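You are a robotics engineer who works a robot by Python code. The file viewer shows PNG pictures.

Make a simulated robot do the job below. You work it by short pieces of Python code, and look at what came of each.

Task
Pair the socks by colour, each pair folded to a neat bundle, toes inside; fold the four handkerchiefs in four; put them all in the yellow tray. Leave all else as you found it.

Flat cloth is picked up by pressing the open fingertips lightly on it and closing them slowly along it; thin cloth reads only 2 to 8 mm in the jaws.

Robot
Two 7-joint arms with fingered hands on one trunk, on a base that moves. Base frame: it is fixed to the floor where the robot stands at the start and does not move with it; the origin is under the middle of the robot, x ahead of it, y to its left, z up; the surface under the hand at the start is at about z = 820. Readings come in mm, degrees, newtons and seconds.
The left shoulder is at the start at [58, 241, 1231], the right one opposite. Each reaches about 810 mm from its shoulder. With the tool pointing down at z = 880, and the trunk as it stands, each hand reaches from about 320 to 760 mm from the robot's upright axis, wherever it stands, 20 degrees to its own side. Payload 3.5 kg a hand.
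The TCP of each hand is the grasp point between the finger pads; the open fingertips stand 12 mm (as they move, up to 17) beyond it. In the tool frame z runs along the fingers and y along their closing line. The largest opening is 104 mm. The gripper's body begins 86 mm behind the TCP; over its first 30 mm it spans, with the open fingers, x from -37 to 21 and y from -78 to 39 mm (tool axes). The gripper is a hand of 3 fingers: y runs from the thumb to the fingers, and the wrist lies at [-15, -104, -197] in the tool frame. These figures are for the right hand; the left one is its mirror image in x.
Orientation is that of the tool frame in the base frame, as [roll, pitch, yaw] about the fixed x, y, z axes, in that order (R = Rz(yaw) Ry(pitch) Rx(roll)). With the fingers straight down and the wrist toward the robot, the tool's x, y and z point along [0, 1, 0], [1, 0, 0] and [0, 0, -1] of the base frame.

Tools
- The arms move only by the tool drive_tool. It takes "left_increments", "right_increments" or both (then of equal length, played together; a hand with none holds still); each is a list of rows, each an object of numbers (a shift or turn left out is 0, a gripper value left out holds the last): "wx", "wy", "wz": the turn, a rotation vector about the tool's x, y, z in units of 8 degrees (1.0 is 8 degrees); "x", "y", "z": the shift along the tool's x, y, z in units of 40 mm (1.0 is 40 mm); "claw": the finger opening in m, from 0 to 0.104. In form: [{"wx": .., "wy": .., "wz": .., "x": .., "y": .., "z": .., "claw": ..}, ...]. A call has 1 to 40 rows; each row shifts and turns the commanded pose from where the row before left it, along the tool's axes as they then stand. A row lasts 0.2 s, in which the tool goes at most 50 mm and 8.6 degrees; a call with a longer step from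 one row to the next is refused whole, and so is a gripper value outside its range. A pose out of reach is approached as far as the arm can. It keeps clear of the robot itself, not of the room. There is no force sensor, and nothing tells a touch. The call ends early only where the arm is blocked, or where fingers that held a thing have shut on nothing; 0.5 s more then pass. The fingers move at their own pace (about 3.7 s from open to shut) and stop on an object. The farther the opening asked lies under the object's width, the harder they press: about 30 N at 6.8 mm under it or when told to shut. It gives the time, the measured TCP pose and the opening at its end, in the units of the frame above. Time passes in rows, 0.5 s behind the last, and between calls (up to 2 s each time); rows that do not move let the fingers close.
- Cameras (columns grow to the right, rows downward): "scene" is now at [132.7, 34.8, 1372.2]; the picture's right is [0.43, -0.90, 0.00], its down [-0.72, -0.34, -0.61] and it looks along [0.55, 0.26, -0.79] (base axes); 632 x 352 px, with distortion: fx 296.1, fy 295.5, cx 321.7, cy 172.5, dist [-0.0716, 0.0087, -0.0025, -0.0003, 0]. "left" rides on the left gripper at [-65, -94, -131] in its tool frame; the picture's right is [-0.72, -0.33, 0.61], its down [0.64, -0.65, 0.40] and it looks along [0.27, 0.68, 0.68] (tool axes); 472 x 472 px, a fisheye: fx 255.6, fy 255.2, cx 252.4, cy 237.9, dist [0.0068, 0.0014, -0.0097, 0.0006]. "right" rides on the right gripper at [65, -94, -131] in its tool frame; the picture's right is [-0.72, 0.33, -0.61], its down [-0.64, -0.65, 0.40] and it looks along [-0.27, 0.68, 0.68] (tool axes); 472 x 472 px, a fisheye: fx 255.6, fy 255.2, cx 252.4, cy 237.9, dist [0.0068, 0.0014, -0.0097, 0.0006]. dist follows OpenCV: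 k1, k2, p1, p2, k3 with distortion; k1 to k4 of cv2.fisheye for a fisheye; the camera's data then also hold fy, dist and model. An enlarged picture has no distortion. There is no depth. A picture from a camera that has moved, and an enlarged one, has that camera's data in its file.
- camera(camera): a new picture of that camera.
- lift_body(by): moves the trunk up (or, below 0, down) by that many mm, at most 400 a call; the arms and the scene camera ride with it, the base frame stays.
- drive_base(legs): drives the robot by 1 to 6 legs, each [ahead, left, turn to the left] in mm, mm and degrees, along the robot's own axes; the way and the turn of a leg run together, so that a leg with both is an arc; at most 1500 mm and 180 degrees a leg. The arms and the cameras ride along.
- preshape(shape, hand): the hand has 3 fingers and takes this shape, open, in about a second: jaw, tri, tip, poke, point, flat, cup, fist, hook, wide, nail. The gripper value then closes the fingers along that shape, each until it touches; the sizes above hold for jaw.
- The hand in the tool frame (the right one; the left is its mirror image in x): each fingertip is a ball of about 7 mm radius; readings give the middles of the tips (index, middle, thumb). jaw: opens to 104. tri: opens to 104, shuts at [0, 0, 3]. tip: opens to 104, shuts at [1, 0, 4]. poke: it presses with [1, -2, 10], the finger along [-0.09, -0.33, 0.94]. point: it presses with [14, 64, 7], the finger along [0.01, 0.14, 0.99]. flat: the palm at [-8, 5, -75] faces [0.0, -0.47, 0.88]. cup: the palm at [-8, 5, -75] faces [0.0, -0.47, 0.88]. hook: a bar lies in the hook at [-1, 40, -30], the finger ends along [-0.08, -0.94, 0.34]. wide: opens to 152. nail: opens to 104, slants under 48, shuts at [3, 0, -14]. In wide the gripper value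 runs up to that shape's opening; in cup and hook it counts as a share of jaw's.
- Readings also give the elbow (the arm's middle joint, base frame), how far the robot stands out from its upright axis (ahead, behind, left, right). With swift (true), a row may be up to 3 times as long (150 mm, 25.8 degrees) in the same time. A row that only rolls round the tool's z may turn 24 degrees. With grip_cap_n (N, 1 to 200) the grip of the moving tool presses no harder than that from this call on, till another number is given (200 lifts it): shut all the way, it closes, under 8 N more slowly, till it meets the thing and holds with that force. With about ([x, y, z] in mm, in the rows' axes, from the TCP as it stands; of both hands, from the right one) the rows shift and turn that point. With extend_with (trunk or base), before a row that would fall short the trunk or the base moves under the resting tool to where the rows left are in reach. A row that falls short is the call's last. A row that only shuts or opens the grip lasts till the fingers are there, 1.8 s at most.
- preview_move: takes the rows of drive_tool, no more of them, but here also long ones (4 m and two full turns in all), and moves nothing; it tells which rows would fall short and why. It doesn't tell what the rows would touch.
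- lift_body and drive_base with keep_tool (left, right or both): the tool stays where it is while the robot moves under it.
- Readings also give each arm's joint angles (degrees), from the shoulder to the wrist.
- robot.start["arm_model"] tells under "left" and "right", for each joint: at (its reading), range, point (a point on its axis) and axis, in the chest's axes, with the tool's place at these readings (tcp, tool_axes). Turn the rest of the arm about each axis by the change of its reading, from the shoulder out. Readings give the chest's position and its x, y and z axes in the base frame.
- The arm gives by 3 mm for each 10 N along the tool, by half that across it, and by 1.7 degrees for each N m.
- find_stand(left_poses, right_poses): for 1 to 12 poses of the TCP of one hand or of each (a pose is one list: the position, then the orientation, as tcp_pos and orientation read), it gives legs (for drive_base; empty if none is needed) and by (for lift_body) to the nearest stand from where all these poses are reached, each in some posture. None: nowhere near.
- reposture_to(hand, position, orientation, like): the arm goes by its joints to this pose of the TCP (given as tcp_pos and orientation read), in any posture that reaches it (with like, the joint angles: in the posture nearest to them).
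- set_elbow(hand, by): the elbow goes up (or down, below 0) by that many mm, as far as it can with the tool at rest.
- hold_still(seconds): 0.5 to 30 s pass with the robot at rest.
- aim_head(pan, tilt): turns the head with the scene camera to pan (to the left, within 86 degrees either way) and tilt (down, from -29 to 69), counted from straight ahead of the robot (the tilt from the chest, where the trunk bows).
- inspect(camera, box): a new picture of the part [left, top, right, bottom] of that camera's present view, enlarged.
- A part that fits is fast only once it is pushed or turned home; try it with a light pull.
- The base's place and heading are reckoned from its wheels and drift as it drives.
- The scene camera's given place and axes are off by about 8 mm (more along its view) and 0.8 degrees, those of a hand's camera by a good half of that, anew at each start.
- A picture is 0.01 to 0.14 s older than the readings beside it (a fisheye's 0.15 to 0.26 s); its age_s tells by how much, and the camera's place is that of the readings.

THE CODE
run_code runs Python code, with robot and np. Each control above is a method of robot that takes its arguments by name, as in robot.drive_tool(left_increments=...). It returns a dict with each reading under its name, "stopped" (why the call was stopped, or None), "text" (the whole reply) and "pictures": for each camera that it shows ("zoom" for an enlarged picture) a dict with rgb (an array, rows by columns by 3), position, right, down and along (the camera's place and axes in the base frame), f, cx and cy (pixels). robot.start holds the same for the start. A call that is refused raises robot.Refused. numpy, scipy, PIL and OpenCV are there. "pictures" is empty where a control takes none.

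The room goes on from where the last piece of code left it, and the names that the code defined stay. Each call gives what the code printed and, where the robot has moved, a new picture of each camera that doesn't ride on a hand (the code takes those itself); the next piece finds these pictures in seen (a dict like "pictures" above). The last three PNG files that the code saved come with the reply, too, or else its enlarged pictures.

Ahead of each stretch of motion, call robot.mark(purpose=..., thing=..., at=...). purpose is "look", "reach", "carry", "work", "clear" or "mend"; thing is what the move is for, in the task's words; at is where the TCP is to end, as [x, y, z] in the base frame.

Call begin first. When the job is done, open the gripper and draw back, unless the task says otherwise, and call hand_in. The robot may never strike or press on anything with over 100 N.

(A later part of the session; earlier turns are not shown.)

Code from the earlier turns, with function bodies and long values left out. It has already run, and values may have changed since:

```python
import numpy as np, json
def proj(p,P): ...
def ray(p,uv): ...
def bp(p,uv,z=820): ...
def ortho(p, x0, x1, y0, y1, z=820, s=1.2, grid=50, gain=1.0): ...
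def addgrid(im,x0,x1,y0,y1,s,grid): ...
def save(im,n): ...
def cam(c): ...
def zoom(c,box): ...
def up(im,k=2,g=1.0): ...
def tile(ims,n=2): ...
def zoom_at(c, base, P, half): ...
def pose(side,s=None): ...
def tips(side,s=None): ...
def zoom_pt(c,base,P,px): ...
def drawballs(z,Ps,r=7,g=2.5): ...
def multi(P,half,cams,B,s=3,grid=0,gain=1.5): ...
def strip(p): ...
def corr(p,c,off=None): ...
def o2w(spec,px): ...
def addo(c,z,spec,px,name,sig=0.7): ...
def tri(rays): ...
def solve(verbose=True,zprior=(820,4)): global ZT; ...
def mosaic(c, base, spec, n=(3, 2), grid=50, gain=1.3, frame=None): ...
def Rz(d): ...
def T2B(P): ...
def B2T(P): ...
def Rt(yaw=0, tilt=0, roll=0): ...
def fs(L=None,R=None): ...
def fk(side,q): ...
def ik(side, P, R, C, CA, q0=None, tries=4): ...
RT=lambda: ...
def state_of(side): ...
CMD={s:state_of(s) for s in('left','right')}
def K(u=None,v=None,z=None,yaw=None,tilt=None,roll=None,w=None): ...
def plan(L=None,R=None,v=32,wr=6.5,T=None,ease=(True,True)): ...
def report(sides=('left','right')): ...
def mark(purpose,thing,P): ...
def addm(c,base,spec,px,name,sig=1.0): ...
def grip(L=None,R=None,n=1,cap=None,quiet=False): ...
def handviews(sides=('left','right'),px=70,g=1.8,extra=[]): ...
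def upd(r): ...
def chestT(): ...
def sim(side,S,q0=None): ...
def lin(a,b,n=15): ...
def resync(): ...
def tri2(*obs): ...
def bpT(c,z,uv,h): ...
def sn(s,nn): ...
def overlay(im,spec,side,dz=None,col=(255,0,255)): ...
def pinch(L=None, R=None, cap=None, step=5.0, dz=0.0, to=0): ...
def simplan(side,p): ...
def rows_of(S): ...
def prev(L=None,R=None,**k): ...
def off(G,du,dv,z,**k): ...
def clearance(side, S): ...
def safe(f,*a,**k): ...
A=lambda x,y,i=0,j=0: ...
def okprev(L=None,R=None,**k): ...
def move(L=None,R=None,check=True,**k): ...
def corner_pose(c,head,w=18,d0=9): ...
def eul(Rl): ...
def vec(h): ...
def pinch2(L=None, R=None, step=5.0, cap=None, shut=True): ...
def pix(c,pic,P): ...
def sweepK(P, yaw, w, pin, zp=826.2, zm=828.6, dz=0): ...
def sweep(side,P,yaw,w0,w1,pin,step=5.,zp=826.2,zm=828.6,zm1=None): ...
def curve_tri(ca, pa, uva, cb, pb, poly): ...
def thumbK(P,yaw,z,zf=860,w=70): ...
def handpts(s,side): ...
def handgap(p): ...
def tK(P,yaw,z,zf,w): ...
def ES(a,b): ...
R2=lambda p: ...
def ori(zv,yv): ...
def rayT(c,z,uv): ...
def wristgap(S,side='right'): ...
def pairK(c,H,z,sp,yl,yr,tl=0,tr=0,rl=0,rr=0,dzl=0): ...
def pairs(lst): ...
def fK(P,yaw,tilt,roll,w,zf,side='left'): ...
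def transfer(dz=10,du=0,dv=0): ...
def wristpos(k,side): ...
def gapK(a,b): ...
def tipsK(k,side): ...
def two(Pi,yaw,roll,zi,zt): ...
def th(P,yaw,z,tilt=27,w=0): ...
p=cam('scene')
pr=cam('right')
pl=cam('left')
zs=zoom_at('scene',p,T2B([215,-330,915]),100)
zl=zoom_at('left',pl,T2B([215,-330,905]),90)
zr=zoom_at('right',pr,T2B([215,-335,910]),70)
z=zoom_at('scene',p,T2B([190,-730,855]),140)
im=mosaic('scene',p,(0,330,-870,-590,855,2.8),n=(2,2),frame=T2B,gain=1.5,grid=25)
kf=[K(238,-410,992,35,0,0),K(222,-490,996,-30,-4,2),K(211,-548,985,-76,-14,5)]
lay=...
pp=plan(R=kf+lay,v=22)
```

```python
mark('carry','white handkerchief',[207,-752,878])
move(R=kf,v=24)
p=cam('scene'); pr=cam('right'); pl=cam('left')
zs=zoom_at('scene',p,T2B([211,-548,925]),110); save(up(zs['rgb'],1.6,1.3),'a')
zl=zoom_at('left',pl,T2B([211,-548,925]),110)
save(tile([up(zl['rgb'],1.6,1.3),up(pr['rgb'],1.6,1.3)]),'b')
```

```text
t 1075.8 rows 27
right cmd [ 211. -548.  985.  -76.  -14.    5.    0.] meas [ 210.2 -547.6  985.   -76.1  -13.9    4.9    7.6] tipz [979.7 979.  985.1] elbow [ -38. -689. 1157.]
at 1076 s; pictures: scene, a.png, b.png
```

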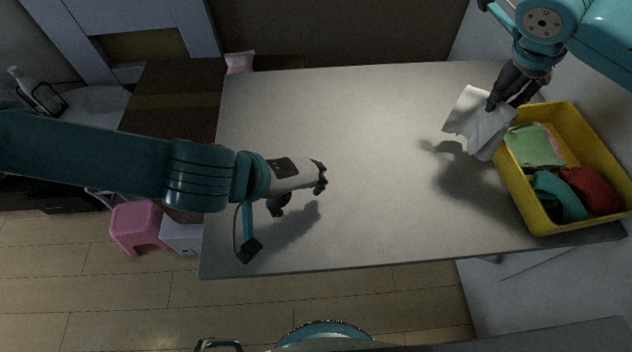

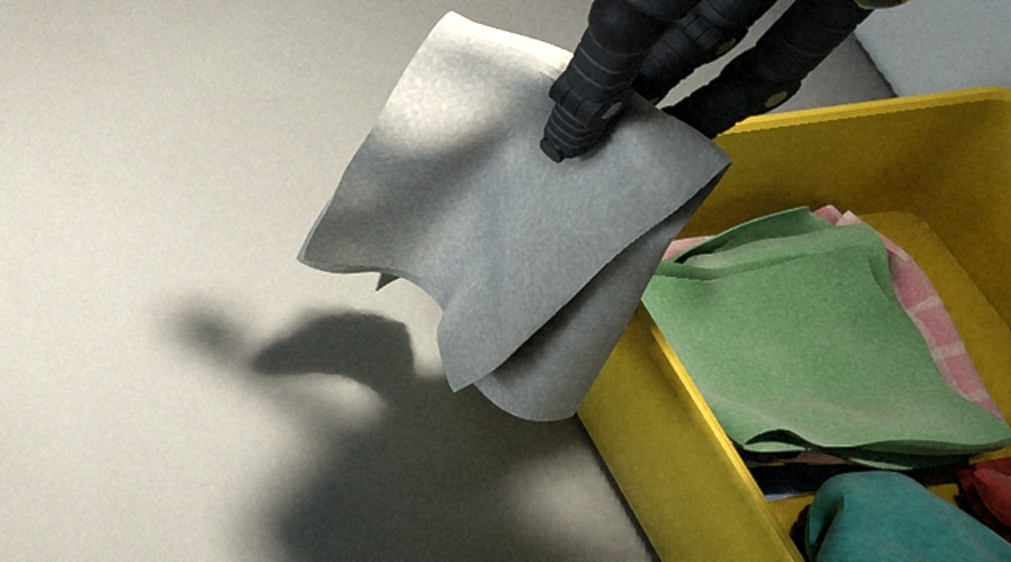

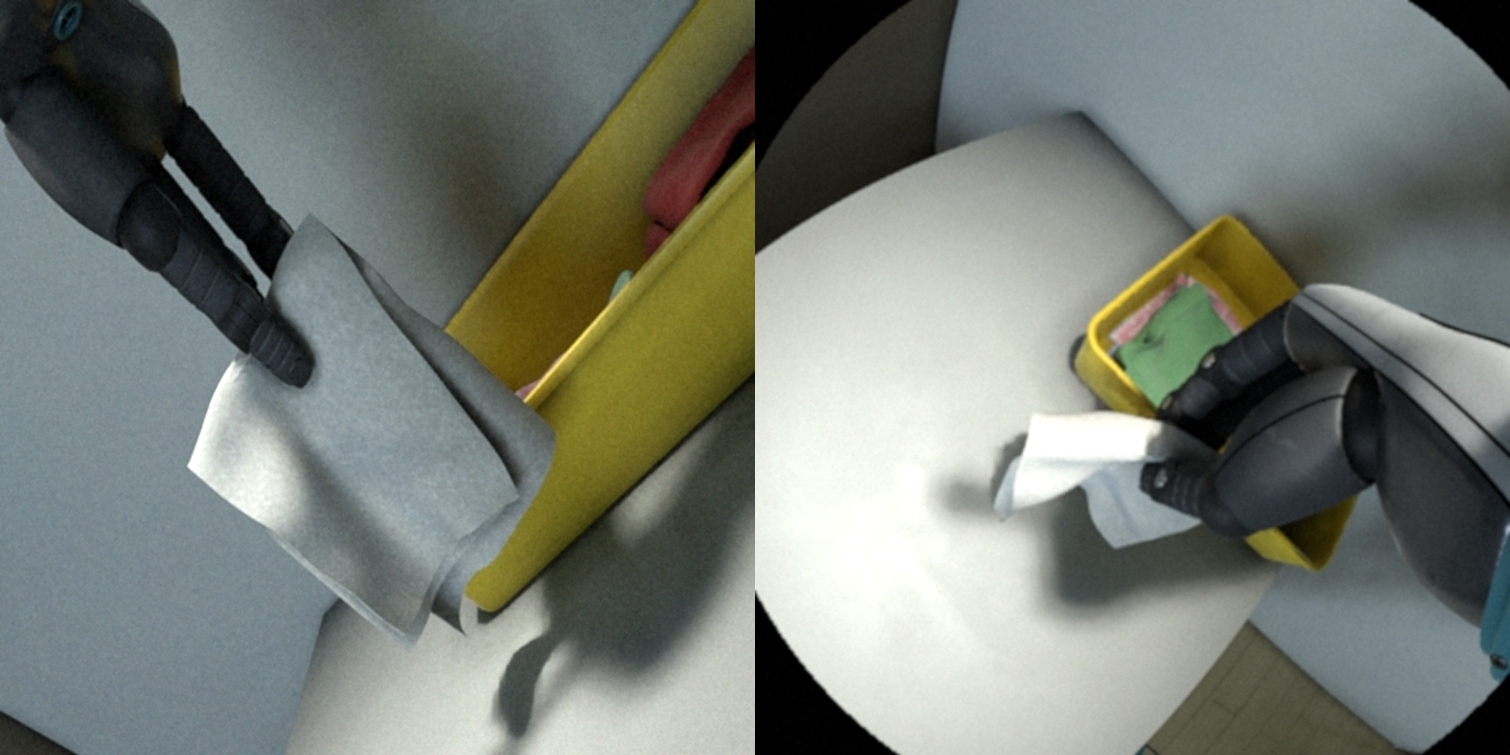

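```python
print('ridge near',tri2(('scene',zs,(731/1.6,163/1.6)),('left',zl,(310/1.6,214/1.6))))
print('ridge far',tri2(('scene',zs,(449/1.6,12/1.6)),('left',zl,(188/1.6,466/1.6))))
print('trail near',tri2(('scene',zs,(455/1.6,391/1.6)),('left',zl,(517/1.6,496/1.6))))
print('trail far',tri2(('scene',zs,(298/1.6,260/1.6)),('left',zl,(415/1.6,642/1.6))))
print('lead near',tri2(('scene',zs,(574/1.6,415/1.6)),('left',zl,(556/1.6,435/1.6))))
print('roll tip',tri2(('scene',zs,(376/1.6,290/1.6)),('left',zl,(465/1.6,634/1.6))))
zr=zoom_at('right',pr,T2B([225,-705,850]),100); zs2=zoom_at('scene',p,T2B([215,-715,850]),90)
save(tile([up(zr['rgb'],1.5,1.3),up(zs2['rgb'],1.4,1.5)]),'a')
```

```text
ridge near (array([ 179.4, -574.6,  999.8]), np.float64(0.7))
ridge far (array([ 258. , -514.5,  995.9]), np.float64(0.3))
trail near (array([ 172.8, -531. ,  891.2]), np.float64(0.6))
trail far (array([ 237.2, -492.5,  891.2]), np.float64(1.1))
lead near (array([ 164.3, -577.6,  881.2]), np.float64(0.3))
roll tip (array([ 246.3, -538.4,  858.1]), np.float64(0.4))
at 1076 s; pictures: a.png
```

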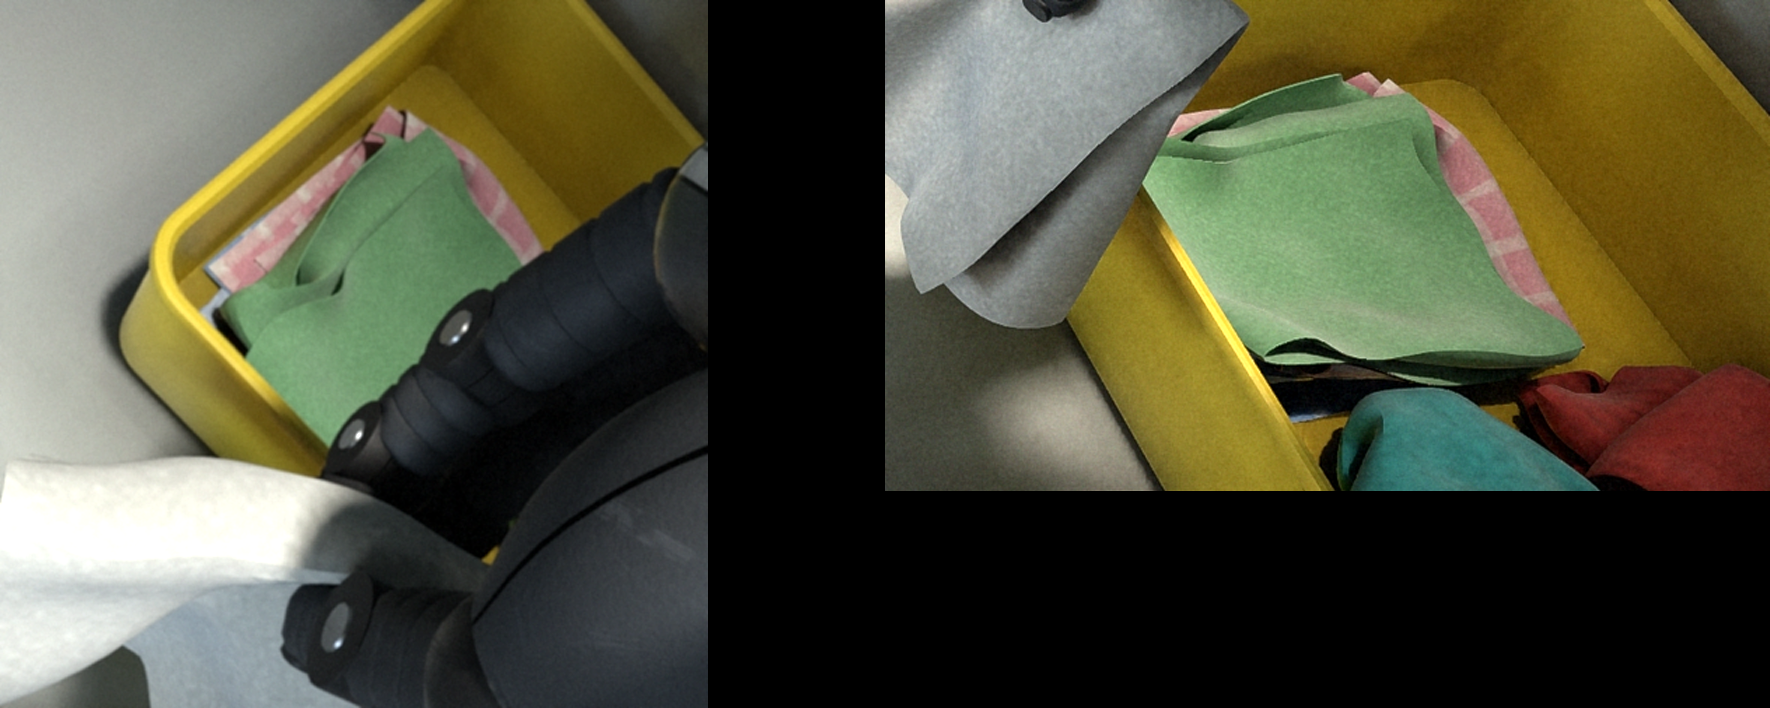

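```python
print(tri2(('right',zr,(430/1.5,128/1.5)),('scene',zs2,((1418-885)/1.4,98/1.4))))
print(tri2(('right',zr,(388/1.5,137/1.5)),('scene',zs2,((1340-885)/1.4,74/1.4))))
print(tri2(('right',zr,(335/1.5,293/1.5)),('scene',zs2,((1228-885)/1.4,162/1.4))))
print(tri2(('right',zr,(388/1.5,106/1.5)),('scene',zs2,((1368-885)/1.4,72/1.4))))
print([ (j['range']) for j in robot.start['arm_model']['right']['joints']] if 'joints' in robot.start['arm_model']['right'] else robot.start['arm_model']['right'].keys())
for Y,ro in ((-96,6),(-100,8),(-104,10)):
    lay=[K(214,-612,974,-90,-22,ro),K(214,-668,964,Y,-25,ro),K(214,-708,941,Y,-24,ro),K(214,-736,910,Y,-18,ro-2),K(214,-752,878,Y+2,-8,ro-4)]
    print(Y,clearance('right',plan(R=lay,v=18)['right'][1])); prev(R=lay,v=18)
```

```text
(array([ 268.5, -769. ,  846.1]), np.float64(0.6))
(array([ 274.7, -737.8,  856.2]), np.float64(0.6))
(array([ 243.9, -683.5,  849.1]), np.float64(1.8))
(array([ 285.3, -761.5,  842.7]), np.float64(0.0))
dict_keys(['at', 'range', 'point', 'axis', 'slides', 'tcp', 'tool_axes'])
-96 -816
16 rows ['every row is in reach']
right max err 0.5 elbow v min -726.0 end [ -75. -708. 1143.] q [ 59.  62. -63.  78.  47. -88. 111.]
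-100 -815
16 rows ['every row is in reach']
right max err 0.5 elbow v min -728.0 end [ -76. -708. 1142.] q [ 58.  62. -62.  79.  47. -88. 116.]
-104 -814
16 rows ['every row is in reach']
right max err 0.4 elbow v min -729.0 end [ -77. -708. 1141.] q [ 58.  62. -62.  79.  46. -89. 121.]
at 1076 s; pictures: scene
```

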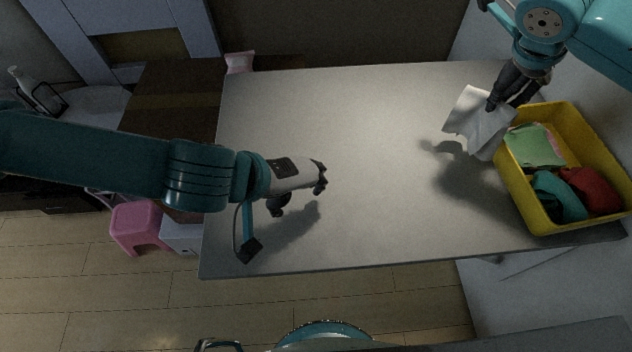

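```python
Y,ro=-100,6
lay=[K(214,-612,974,-88,-22,ro),K(214,-668,964,Y+3,-25,ro),K(214,-708,941,Y,-24,ro),K(214,-736,909,Y,-18,ro-2),K(214,-753,876,Y+1,-8,ro-4)]
pp=plan(R=lay,v=17); o=sim('right',pp['right'][1]); print(np.array([x[1] for x in o]).round(0)[::2]); prev(R=lay,v=17)
```

```text
[[  69.   56.  -61.  109.   55. -109.  121.]
 [  67.   59.  -59.  107.   57. -106.  121.]
 [  65.   63.  -56.  102.   61. -101.  121.]
 [  63.   66.  -55.   98.   64.  -98.  121.]
 [  62.   68.  -54.   93.   65.  -95.  120.]
 [  61.   68.  -55.   88.   64.  -92.  118.]
 [  60.   67.  -56.   83.   61.  -90.  115.]
 [  59.   64.  -60.   78.   54.  -89.  114.]
 [  59.   61.  -63.   76.   47.  -90.  114.]]
16 rows ['every row is in reach']
right max err 0.5 elbow v min -725.0 end [ -69. -704. 1141.] q [ 59.  61. -63.  76.  47. -90. 114.]
at 1076 s; pictures: scene
```

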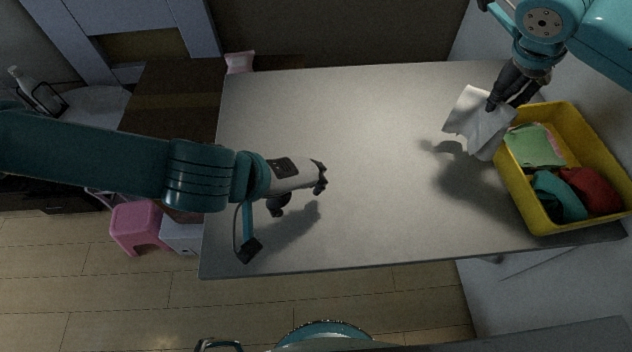

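```python
mark('carry','white handkerchief',lay[-1])
move(R=lay,v=16)
p=cam('scene'); pr=cam('right')
zs=zoom_at('scene',p,T2B([215,-715,860]),110); save(up(zs['rgb'],1.8,1.5),'a')
zr=zoom_at('right',pr,T2B([220,-700,858]),85); save(tile([up(pr['rgb'],1.6,1.3),up(zr['rgb'],1.6,1.3)]),'b')
```

```text
t 1080.1 rows 17
right cmd [ 214. -753.  876.  -99.   -8.    2.    0.] meas [ 213.6 -753.1  876.   -99.1   -8.     2.2    7.6] tipz [871.5 871.4 875.8] elbow [ -70. -705. 1141.]
at 1080 s; pictures: scene, a.png, b.png
```

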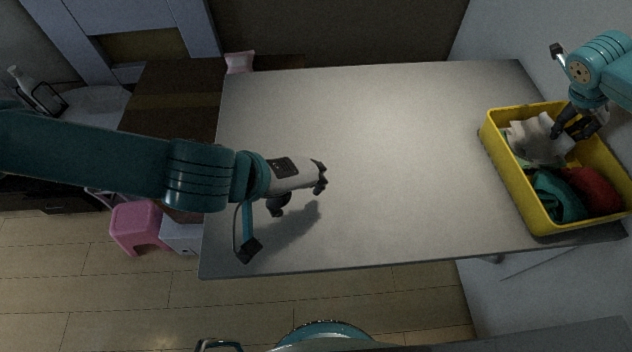

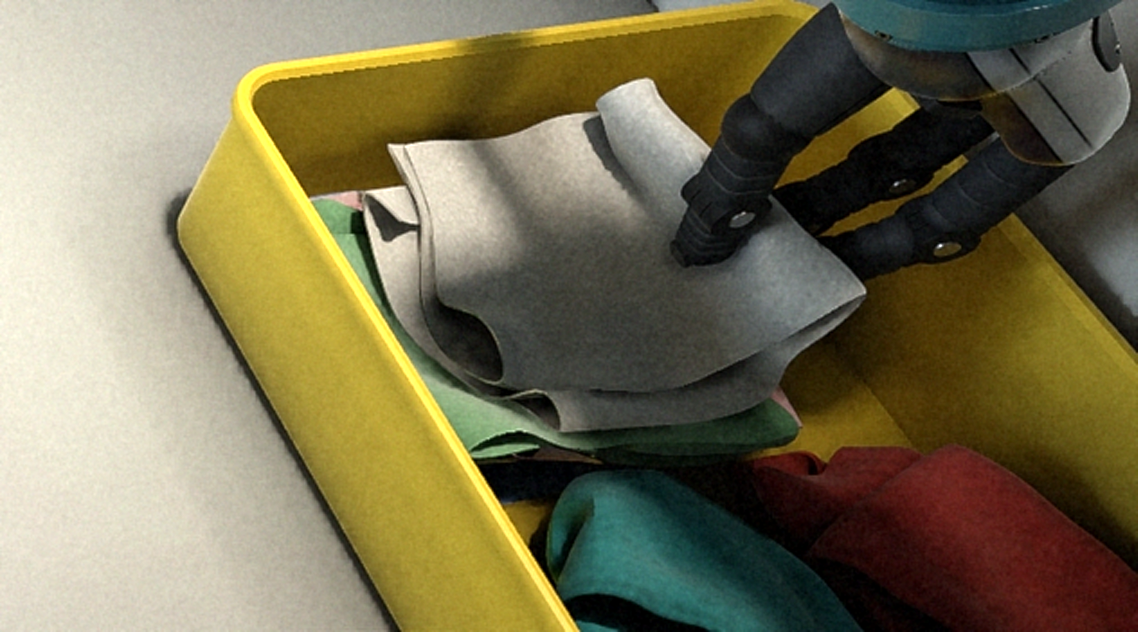

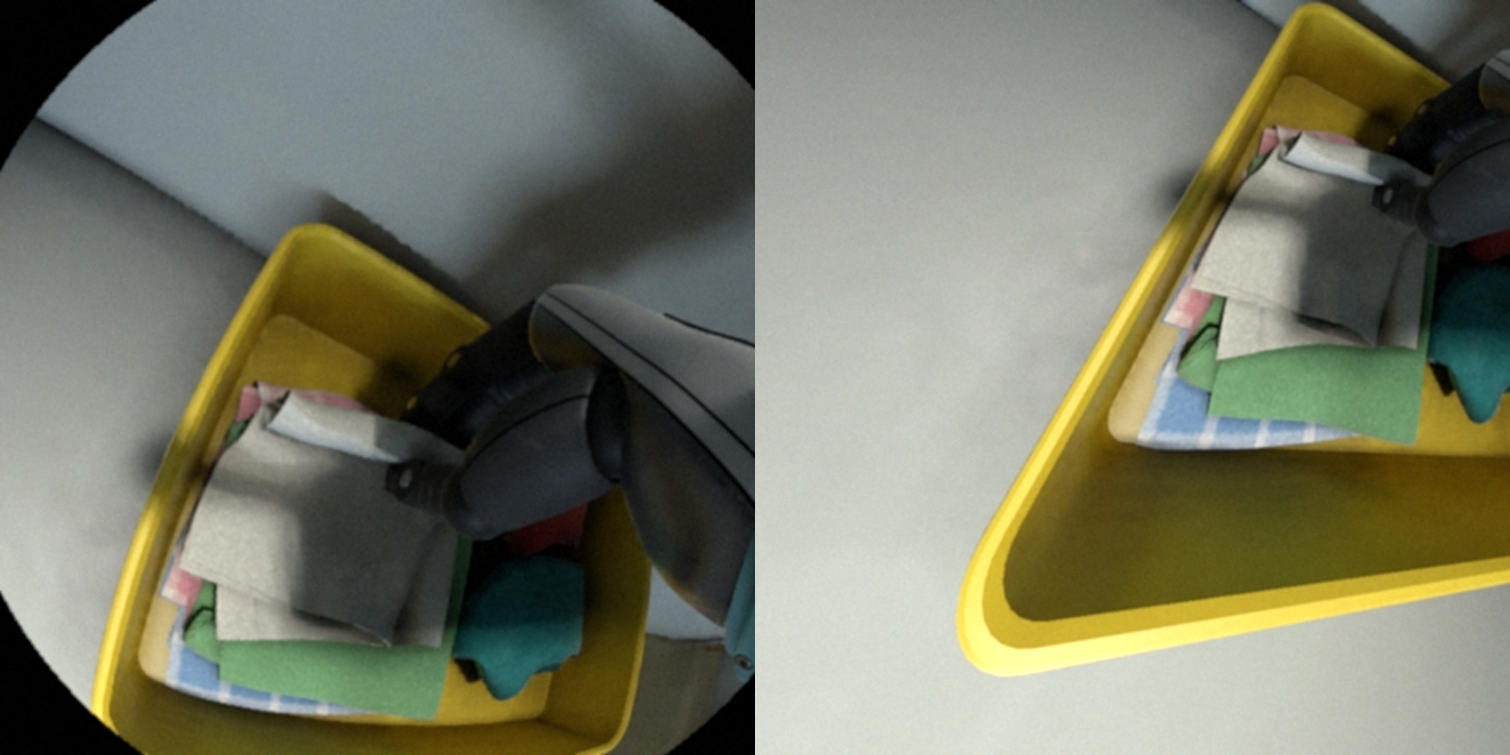

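```python
mark('clear','white handkerchief',[212,-767,867])
move(R=[K(214,-753,867,-99,-3,2)],v=8)
pinch2(R=(-1,28),step=5.5)
print(clearance('right',[CMD['right']]))
p=cam('scene'); pr=cam('right')
zs=zoom_at('scene',p,T2B([215,-725,860]),110); save(up(zs['rgb'],1.8,1.5),'a')
zr=zoom_at('right',pr,T2B([235,-745,865]),50); save(tile([up(pr['rgb'],1.6,1.3),up(zr['rgb'],1.6,1.3)]),'b'); print(B2T(tips('right')).round(1))
```

```text
t 1081.2 rows 3
right cmd [ 214. -753.  867.  -99.   -3.    2.    0.] meas [ 213.3 -753.2  866.7  -99.1   -3.     2.2    7.6] tipz [863.1 862.8 866.1] elbow [ -63. -698. 1133.]
t 1082.9
right cmd [ 211.8 -766.8  867.   -99.    -3.     2.    28. ] meas [ 211.4 -766.9  866.8  -99.1   -3.1    2.2   26. ] tipz [861.6 861.6 864.4] elbow [ -66. -701. 1135.]
-826
[[ 214.6 -788.1  861.6]
 [ 197.5 -786.3  861.6]
 [ 215.8 -745.   864.4]]
at 1083 s; pictures: scene, a.png, b.png
```

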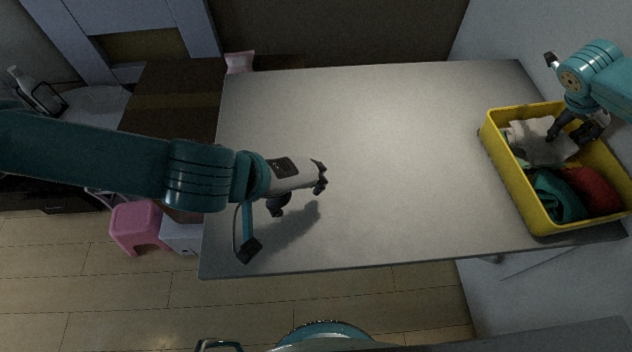

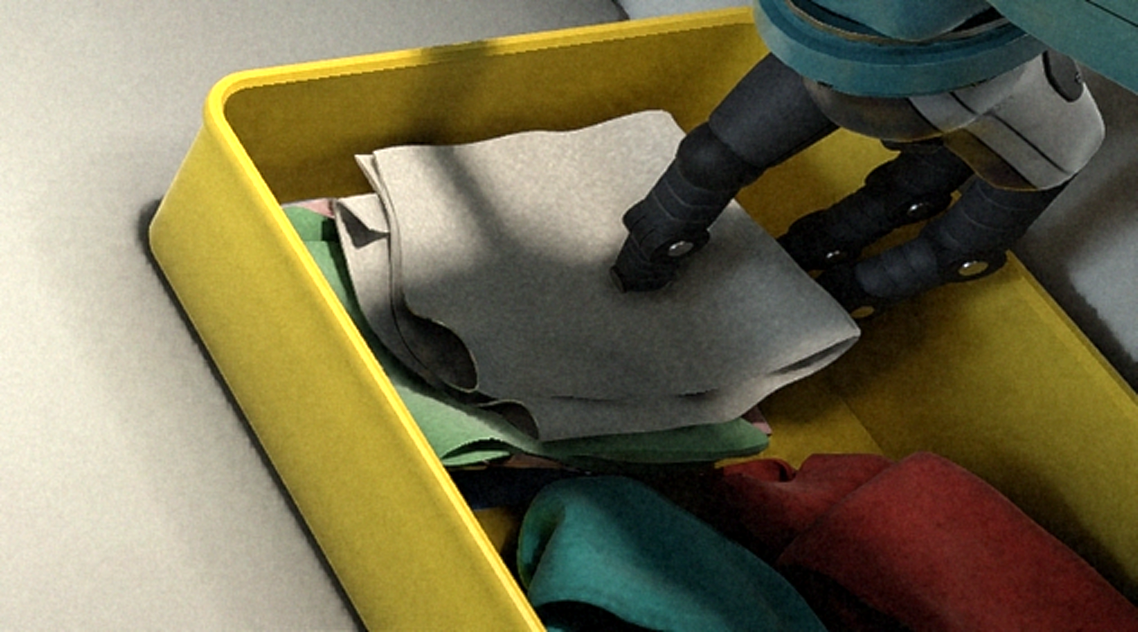

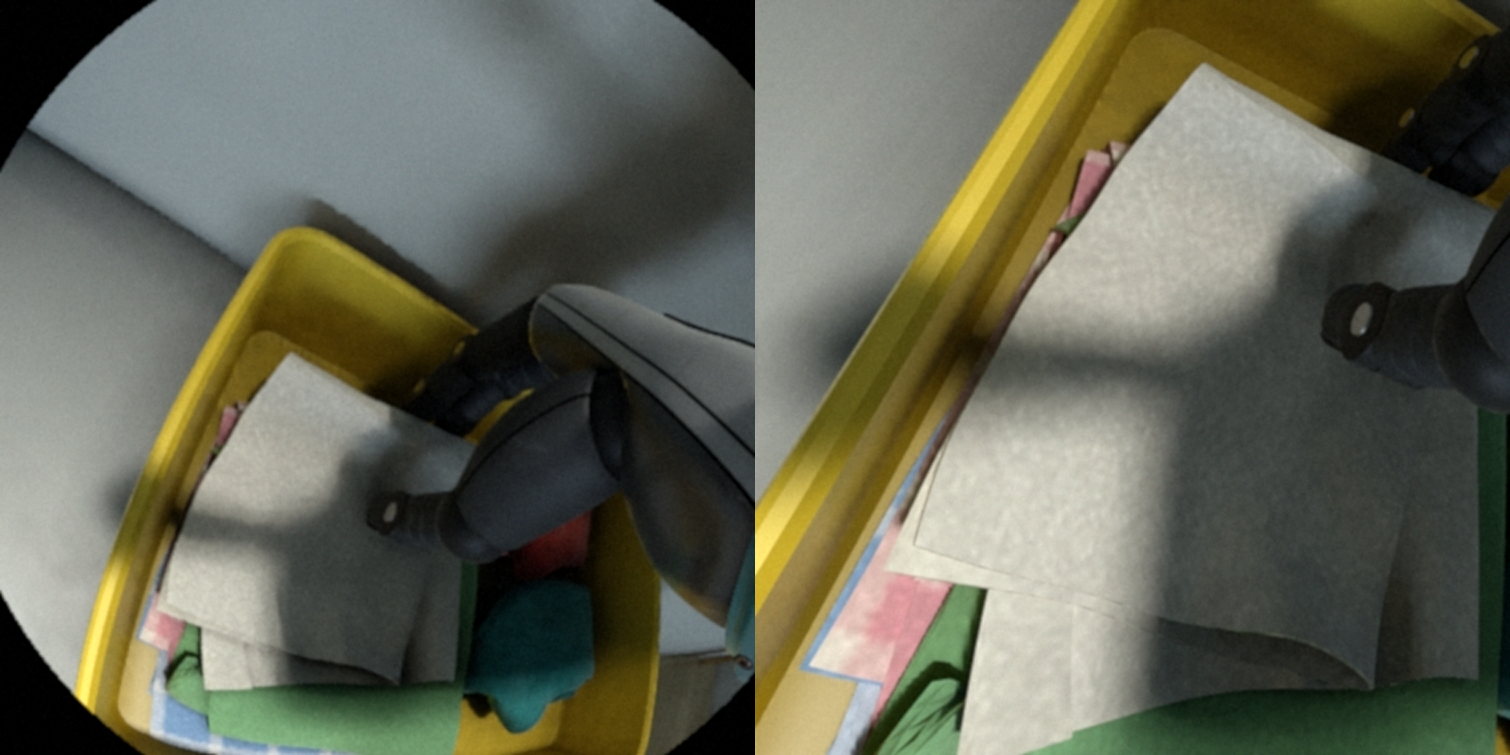

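```python
print(tri2(('scene',zs,(668/1.8,111/1.8)),('right',zr,((1203-755)/1.6,64/1.6))))
for h in (865,872,880): print(h,bpT('scene',zs,(860/1.8,335/1.8),h),bpT('scene',zs,(780/1.8,243/1.8),h),bpT('right',zr,((1430-755)/1.6,178/1.6),h))
kf=[K(211,-775,873,-99,4,2,32),K(210,-777,905,-99,6,2,32),K(212,-735,960,-92,0,2,32)]
pp=plan(R=kf,v=[7,14,22]); print(clearance('right',pp['right'][1])); prev(R=kf,v=[7,14,22]); print([tipsK(k,'right').tolist() for k in kf[:2]])
```

```text
(array([ 274.8, -779.8,  873.1]), np.float64(0.9))
865 [[ 182.9 -799.4  865. ]] [[ 221.5 -794.5  865. ]] [[ 202.4 -792.6  865. ]]
872 [[ 178.5 -791.2  872. ]] [[ 216.5 -786.4  872. ]] [[ 206.7 -787.5  872. ]]
880 [[ 173.5 -781.9  880. ]] [[ 210.8 -777.1  880. ]] [[ 211.7 -781.7  880. ]]
-827
9 rows ['every row is in reach']
right max err 0.4 elbow v min -714.0 end [ -73. -714. 1166.] q [  66.   64.  -63.   91.   43. -103.  112.]
[[[213.4, -798.9, 870.8], [196.7, -796.3, 869.8], [214.9, -751.1, 868.5]], [[212.4, -800.9, 903.6], [195.6, -798.4, 902.6], [213.9, -753.2, 899.7]]]
at 1083 s; pictures: scene
```

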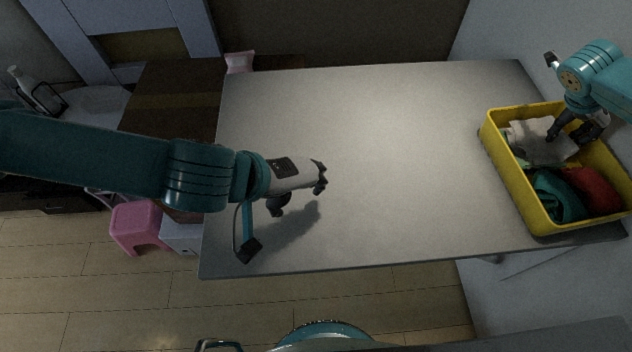

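```python
kf=[K(211,-777,872,-99,5,2,32),K(210,-778,906,-99,6,2,32),K(206,-742,965,-90,0,2,60)]
print(clearance('right',plan(R=kf,v=[7,14,22])['right'][1]))
mark('clear','white handkerchief',kf[-1])
move(R=kf,v=[7,14,22])
p=cam('scene'); pr=cam('right')
zs=zoom_at('scene',p,T2B([170,-730,855]),150); save(up(zs['rgb'],1.8,1.5),'a')
zr=zoom_at('right',pr,T2B([190,-730,858]),110); save(tile([up(pr['rgb'],1.6,1.3),up(zr['rgb'],1.6,1.3)]),'b')
```

```text
-828
t 1085.2 rows 9
right cmd [ 206. -742.  965.  -90.    0.    2.   60.] meas [ 204.9 -742.3  964.9  -89.9    0.3    1.9   58. ] tipz [962.  960.6 962.5] elbow [ -83. -721. 1172.]
at 1085 s; pictures: scene, a.png, b.png
```

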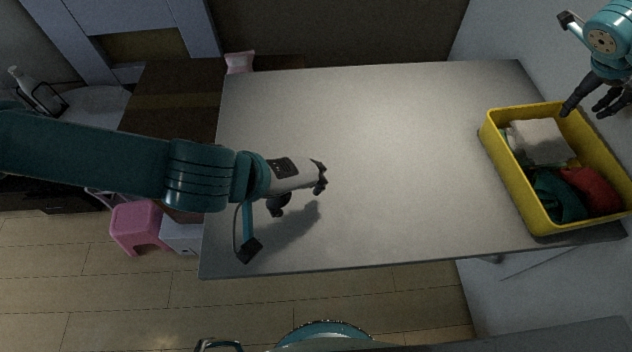

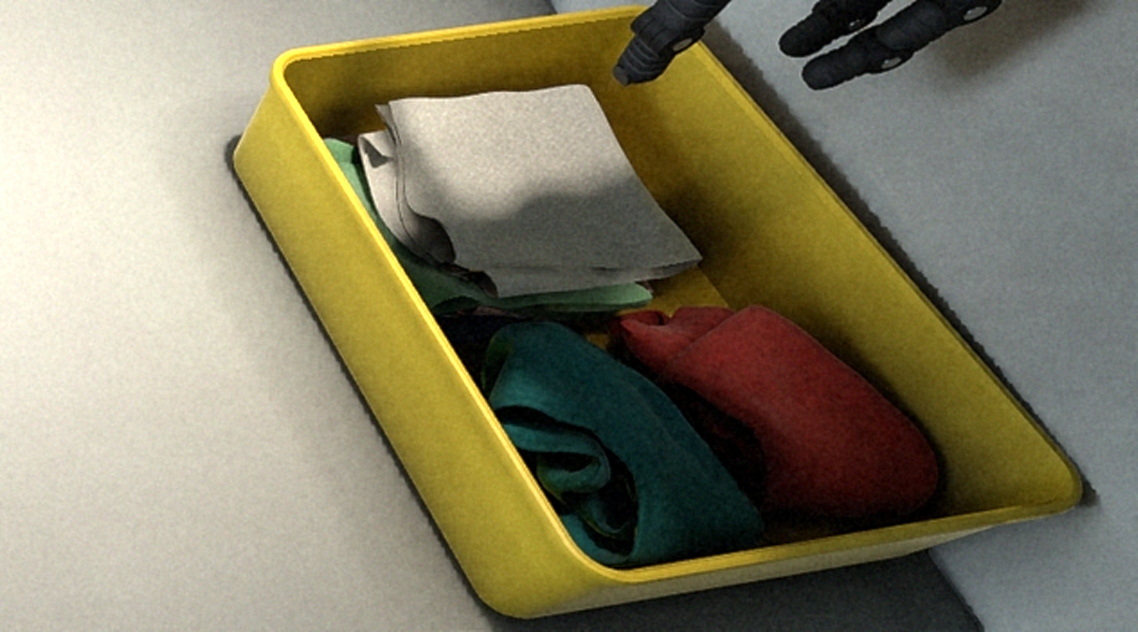

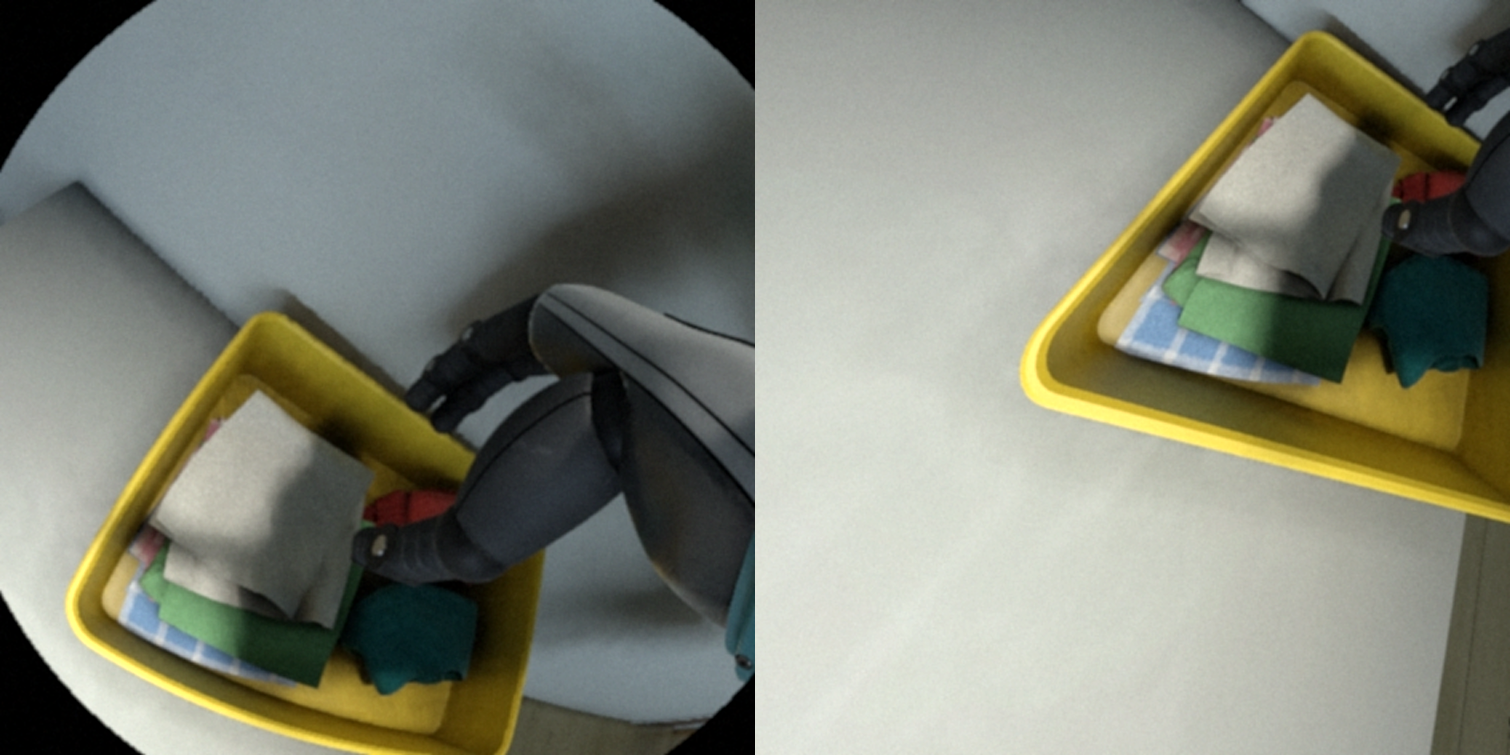

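```python
Ra=[K(200,-620,1005,-62,0,2,104),K(170,-480,1010,-20,0,0,104)]
La=[K(110,-160,950,-42,0,3,104),K(130,-120,1000,-20,0,0,104)]
prev(L=La,R=Ra,v=30); pp=plan(L=La,R=Ra,v=30); print(handgap(pp).min(), wristgap(pp['right'][1]).min())
zr_keep,pr_keep=zr,pr
mark('clear','white handkerchief',Ra[-1])
move(L=La,R=Ra,v=30)
p=cam('scene'); zs=zoom_at('scene',p,T2B([160,-730,855]),165); save(up(zs['rgb'],1.8,1.5),'a')
save(up(p['rgb'],2,1.1),'b')
a=mosaic('scene',p,(0,330,-870,-590,866,2.6),n=(2,2),frame=T2B,gain=1.5,grid=25); save(a,'c')
```

```text
13 rows ['every row is in reach']
right max err 0.5 elbow v min -723.0 end [ -58. -707. 1171.] q [ 71.  62. -67. 134.  44. -96.  84.]
203.0 183.0
t 1088.3 rows 13
left cmd [ 130. -120. 1000.  -20.    0.    0.  104.] meas [ 130.  -119.8 1000.8  -19.9   -0.1    0.2   97.8] tipz [998.8 997.1 998.7] elbow [  33.  208. 1224.]
right cmd [ 170. -480. 1010.  -20.    0.    0.  104.] meas [ 168.9 -479.5 1009.4  -20.1    0.4   -0.1   95.6] tipz [1007.  1006.7 1006.4] elbow [ -57. -706. 1168.]
at 1092 s; pictures: scene, a.png, b.png, c.png
```

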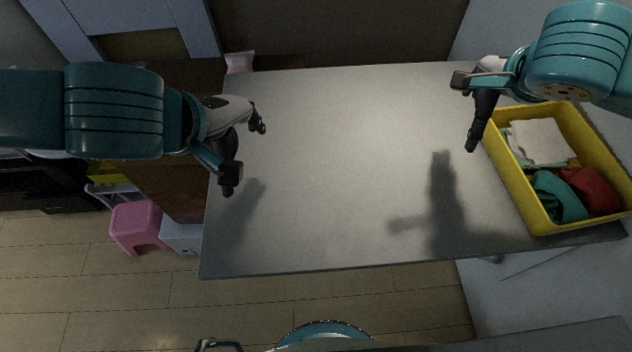

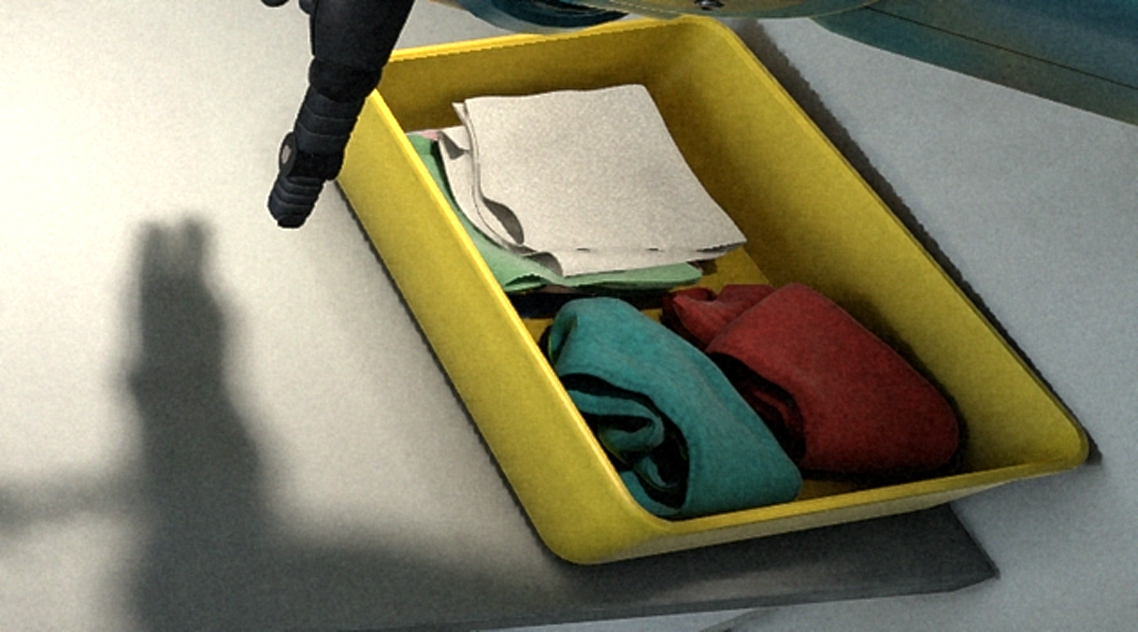

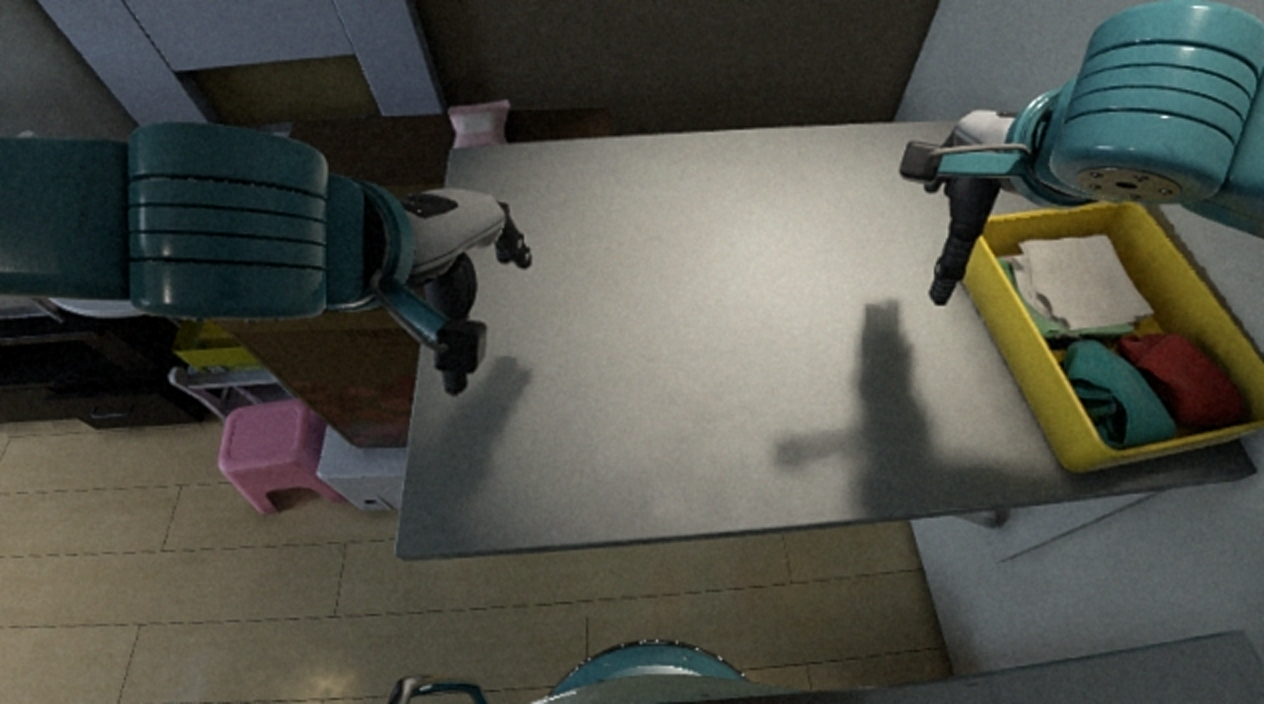

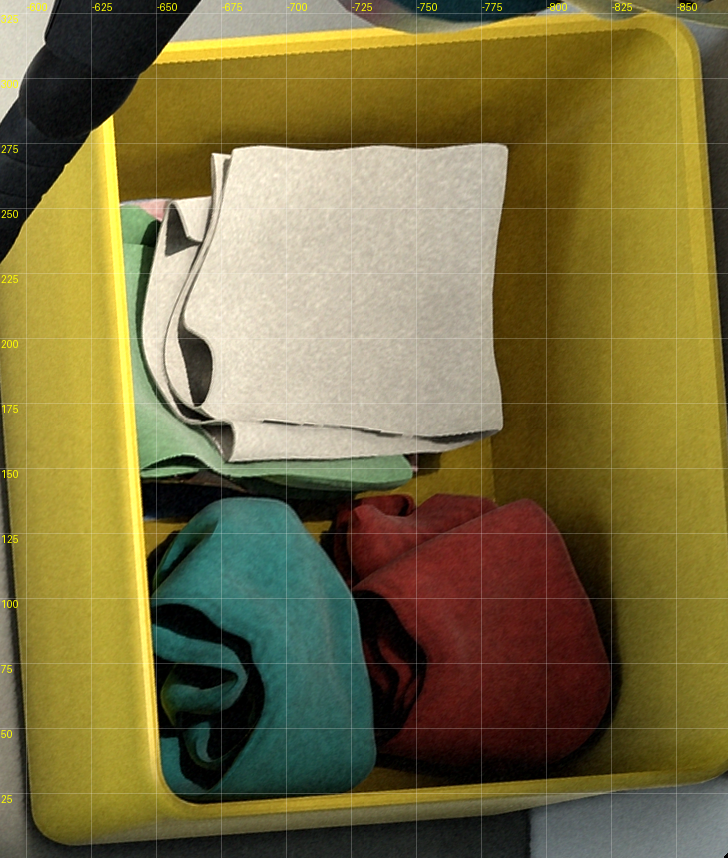

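Request:
hand_in()

```text
Handed in.
```

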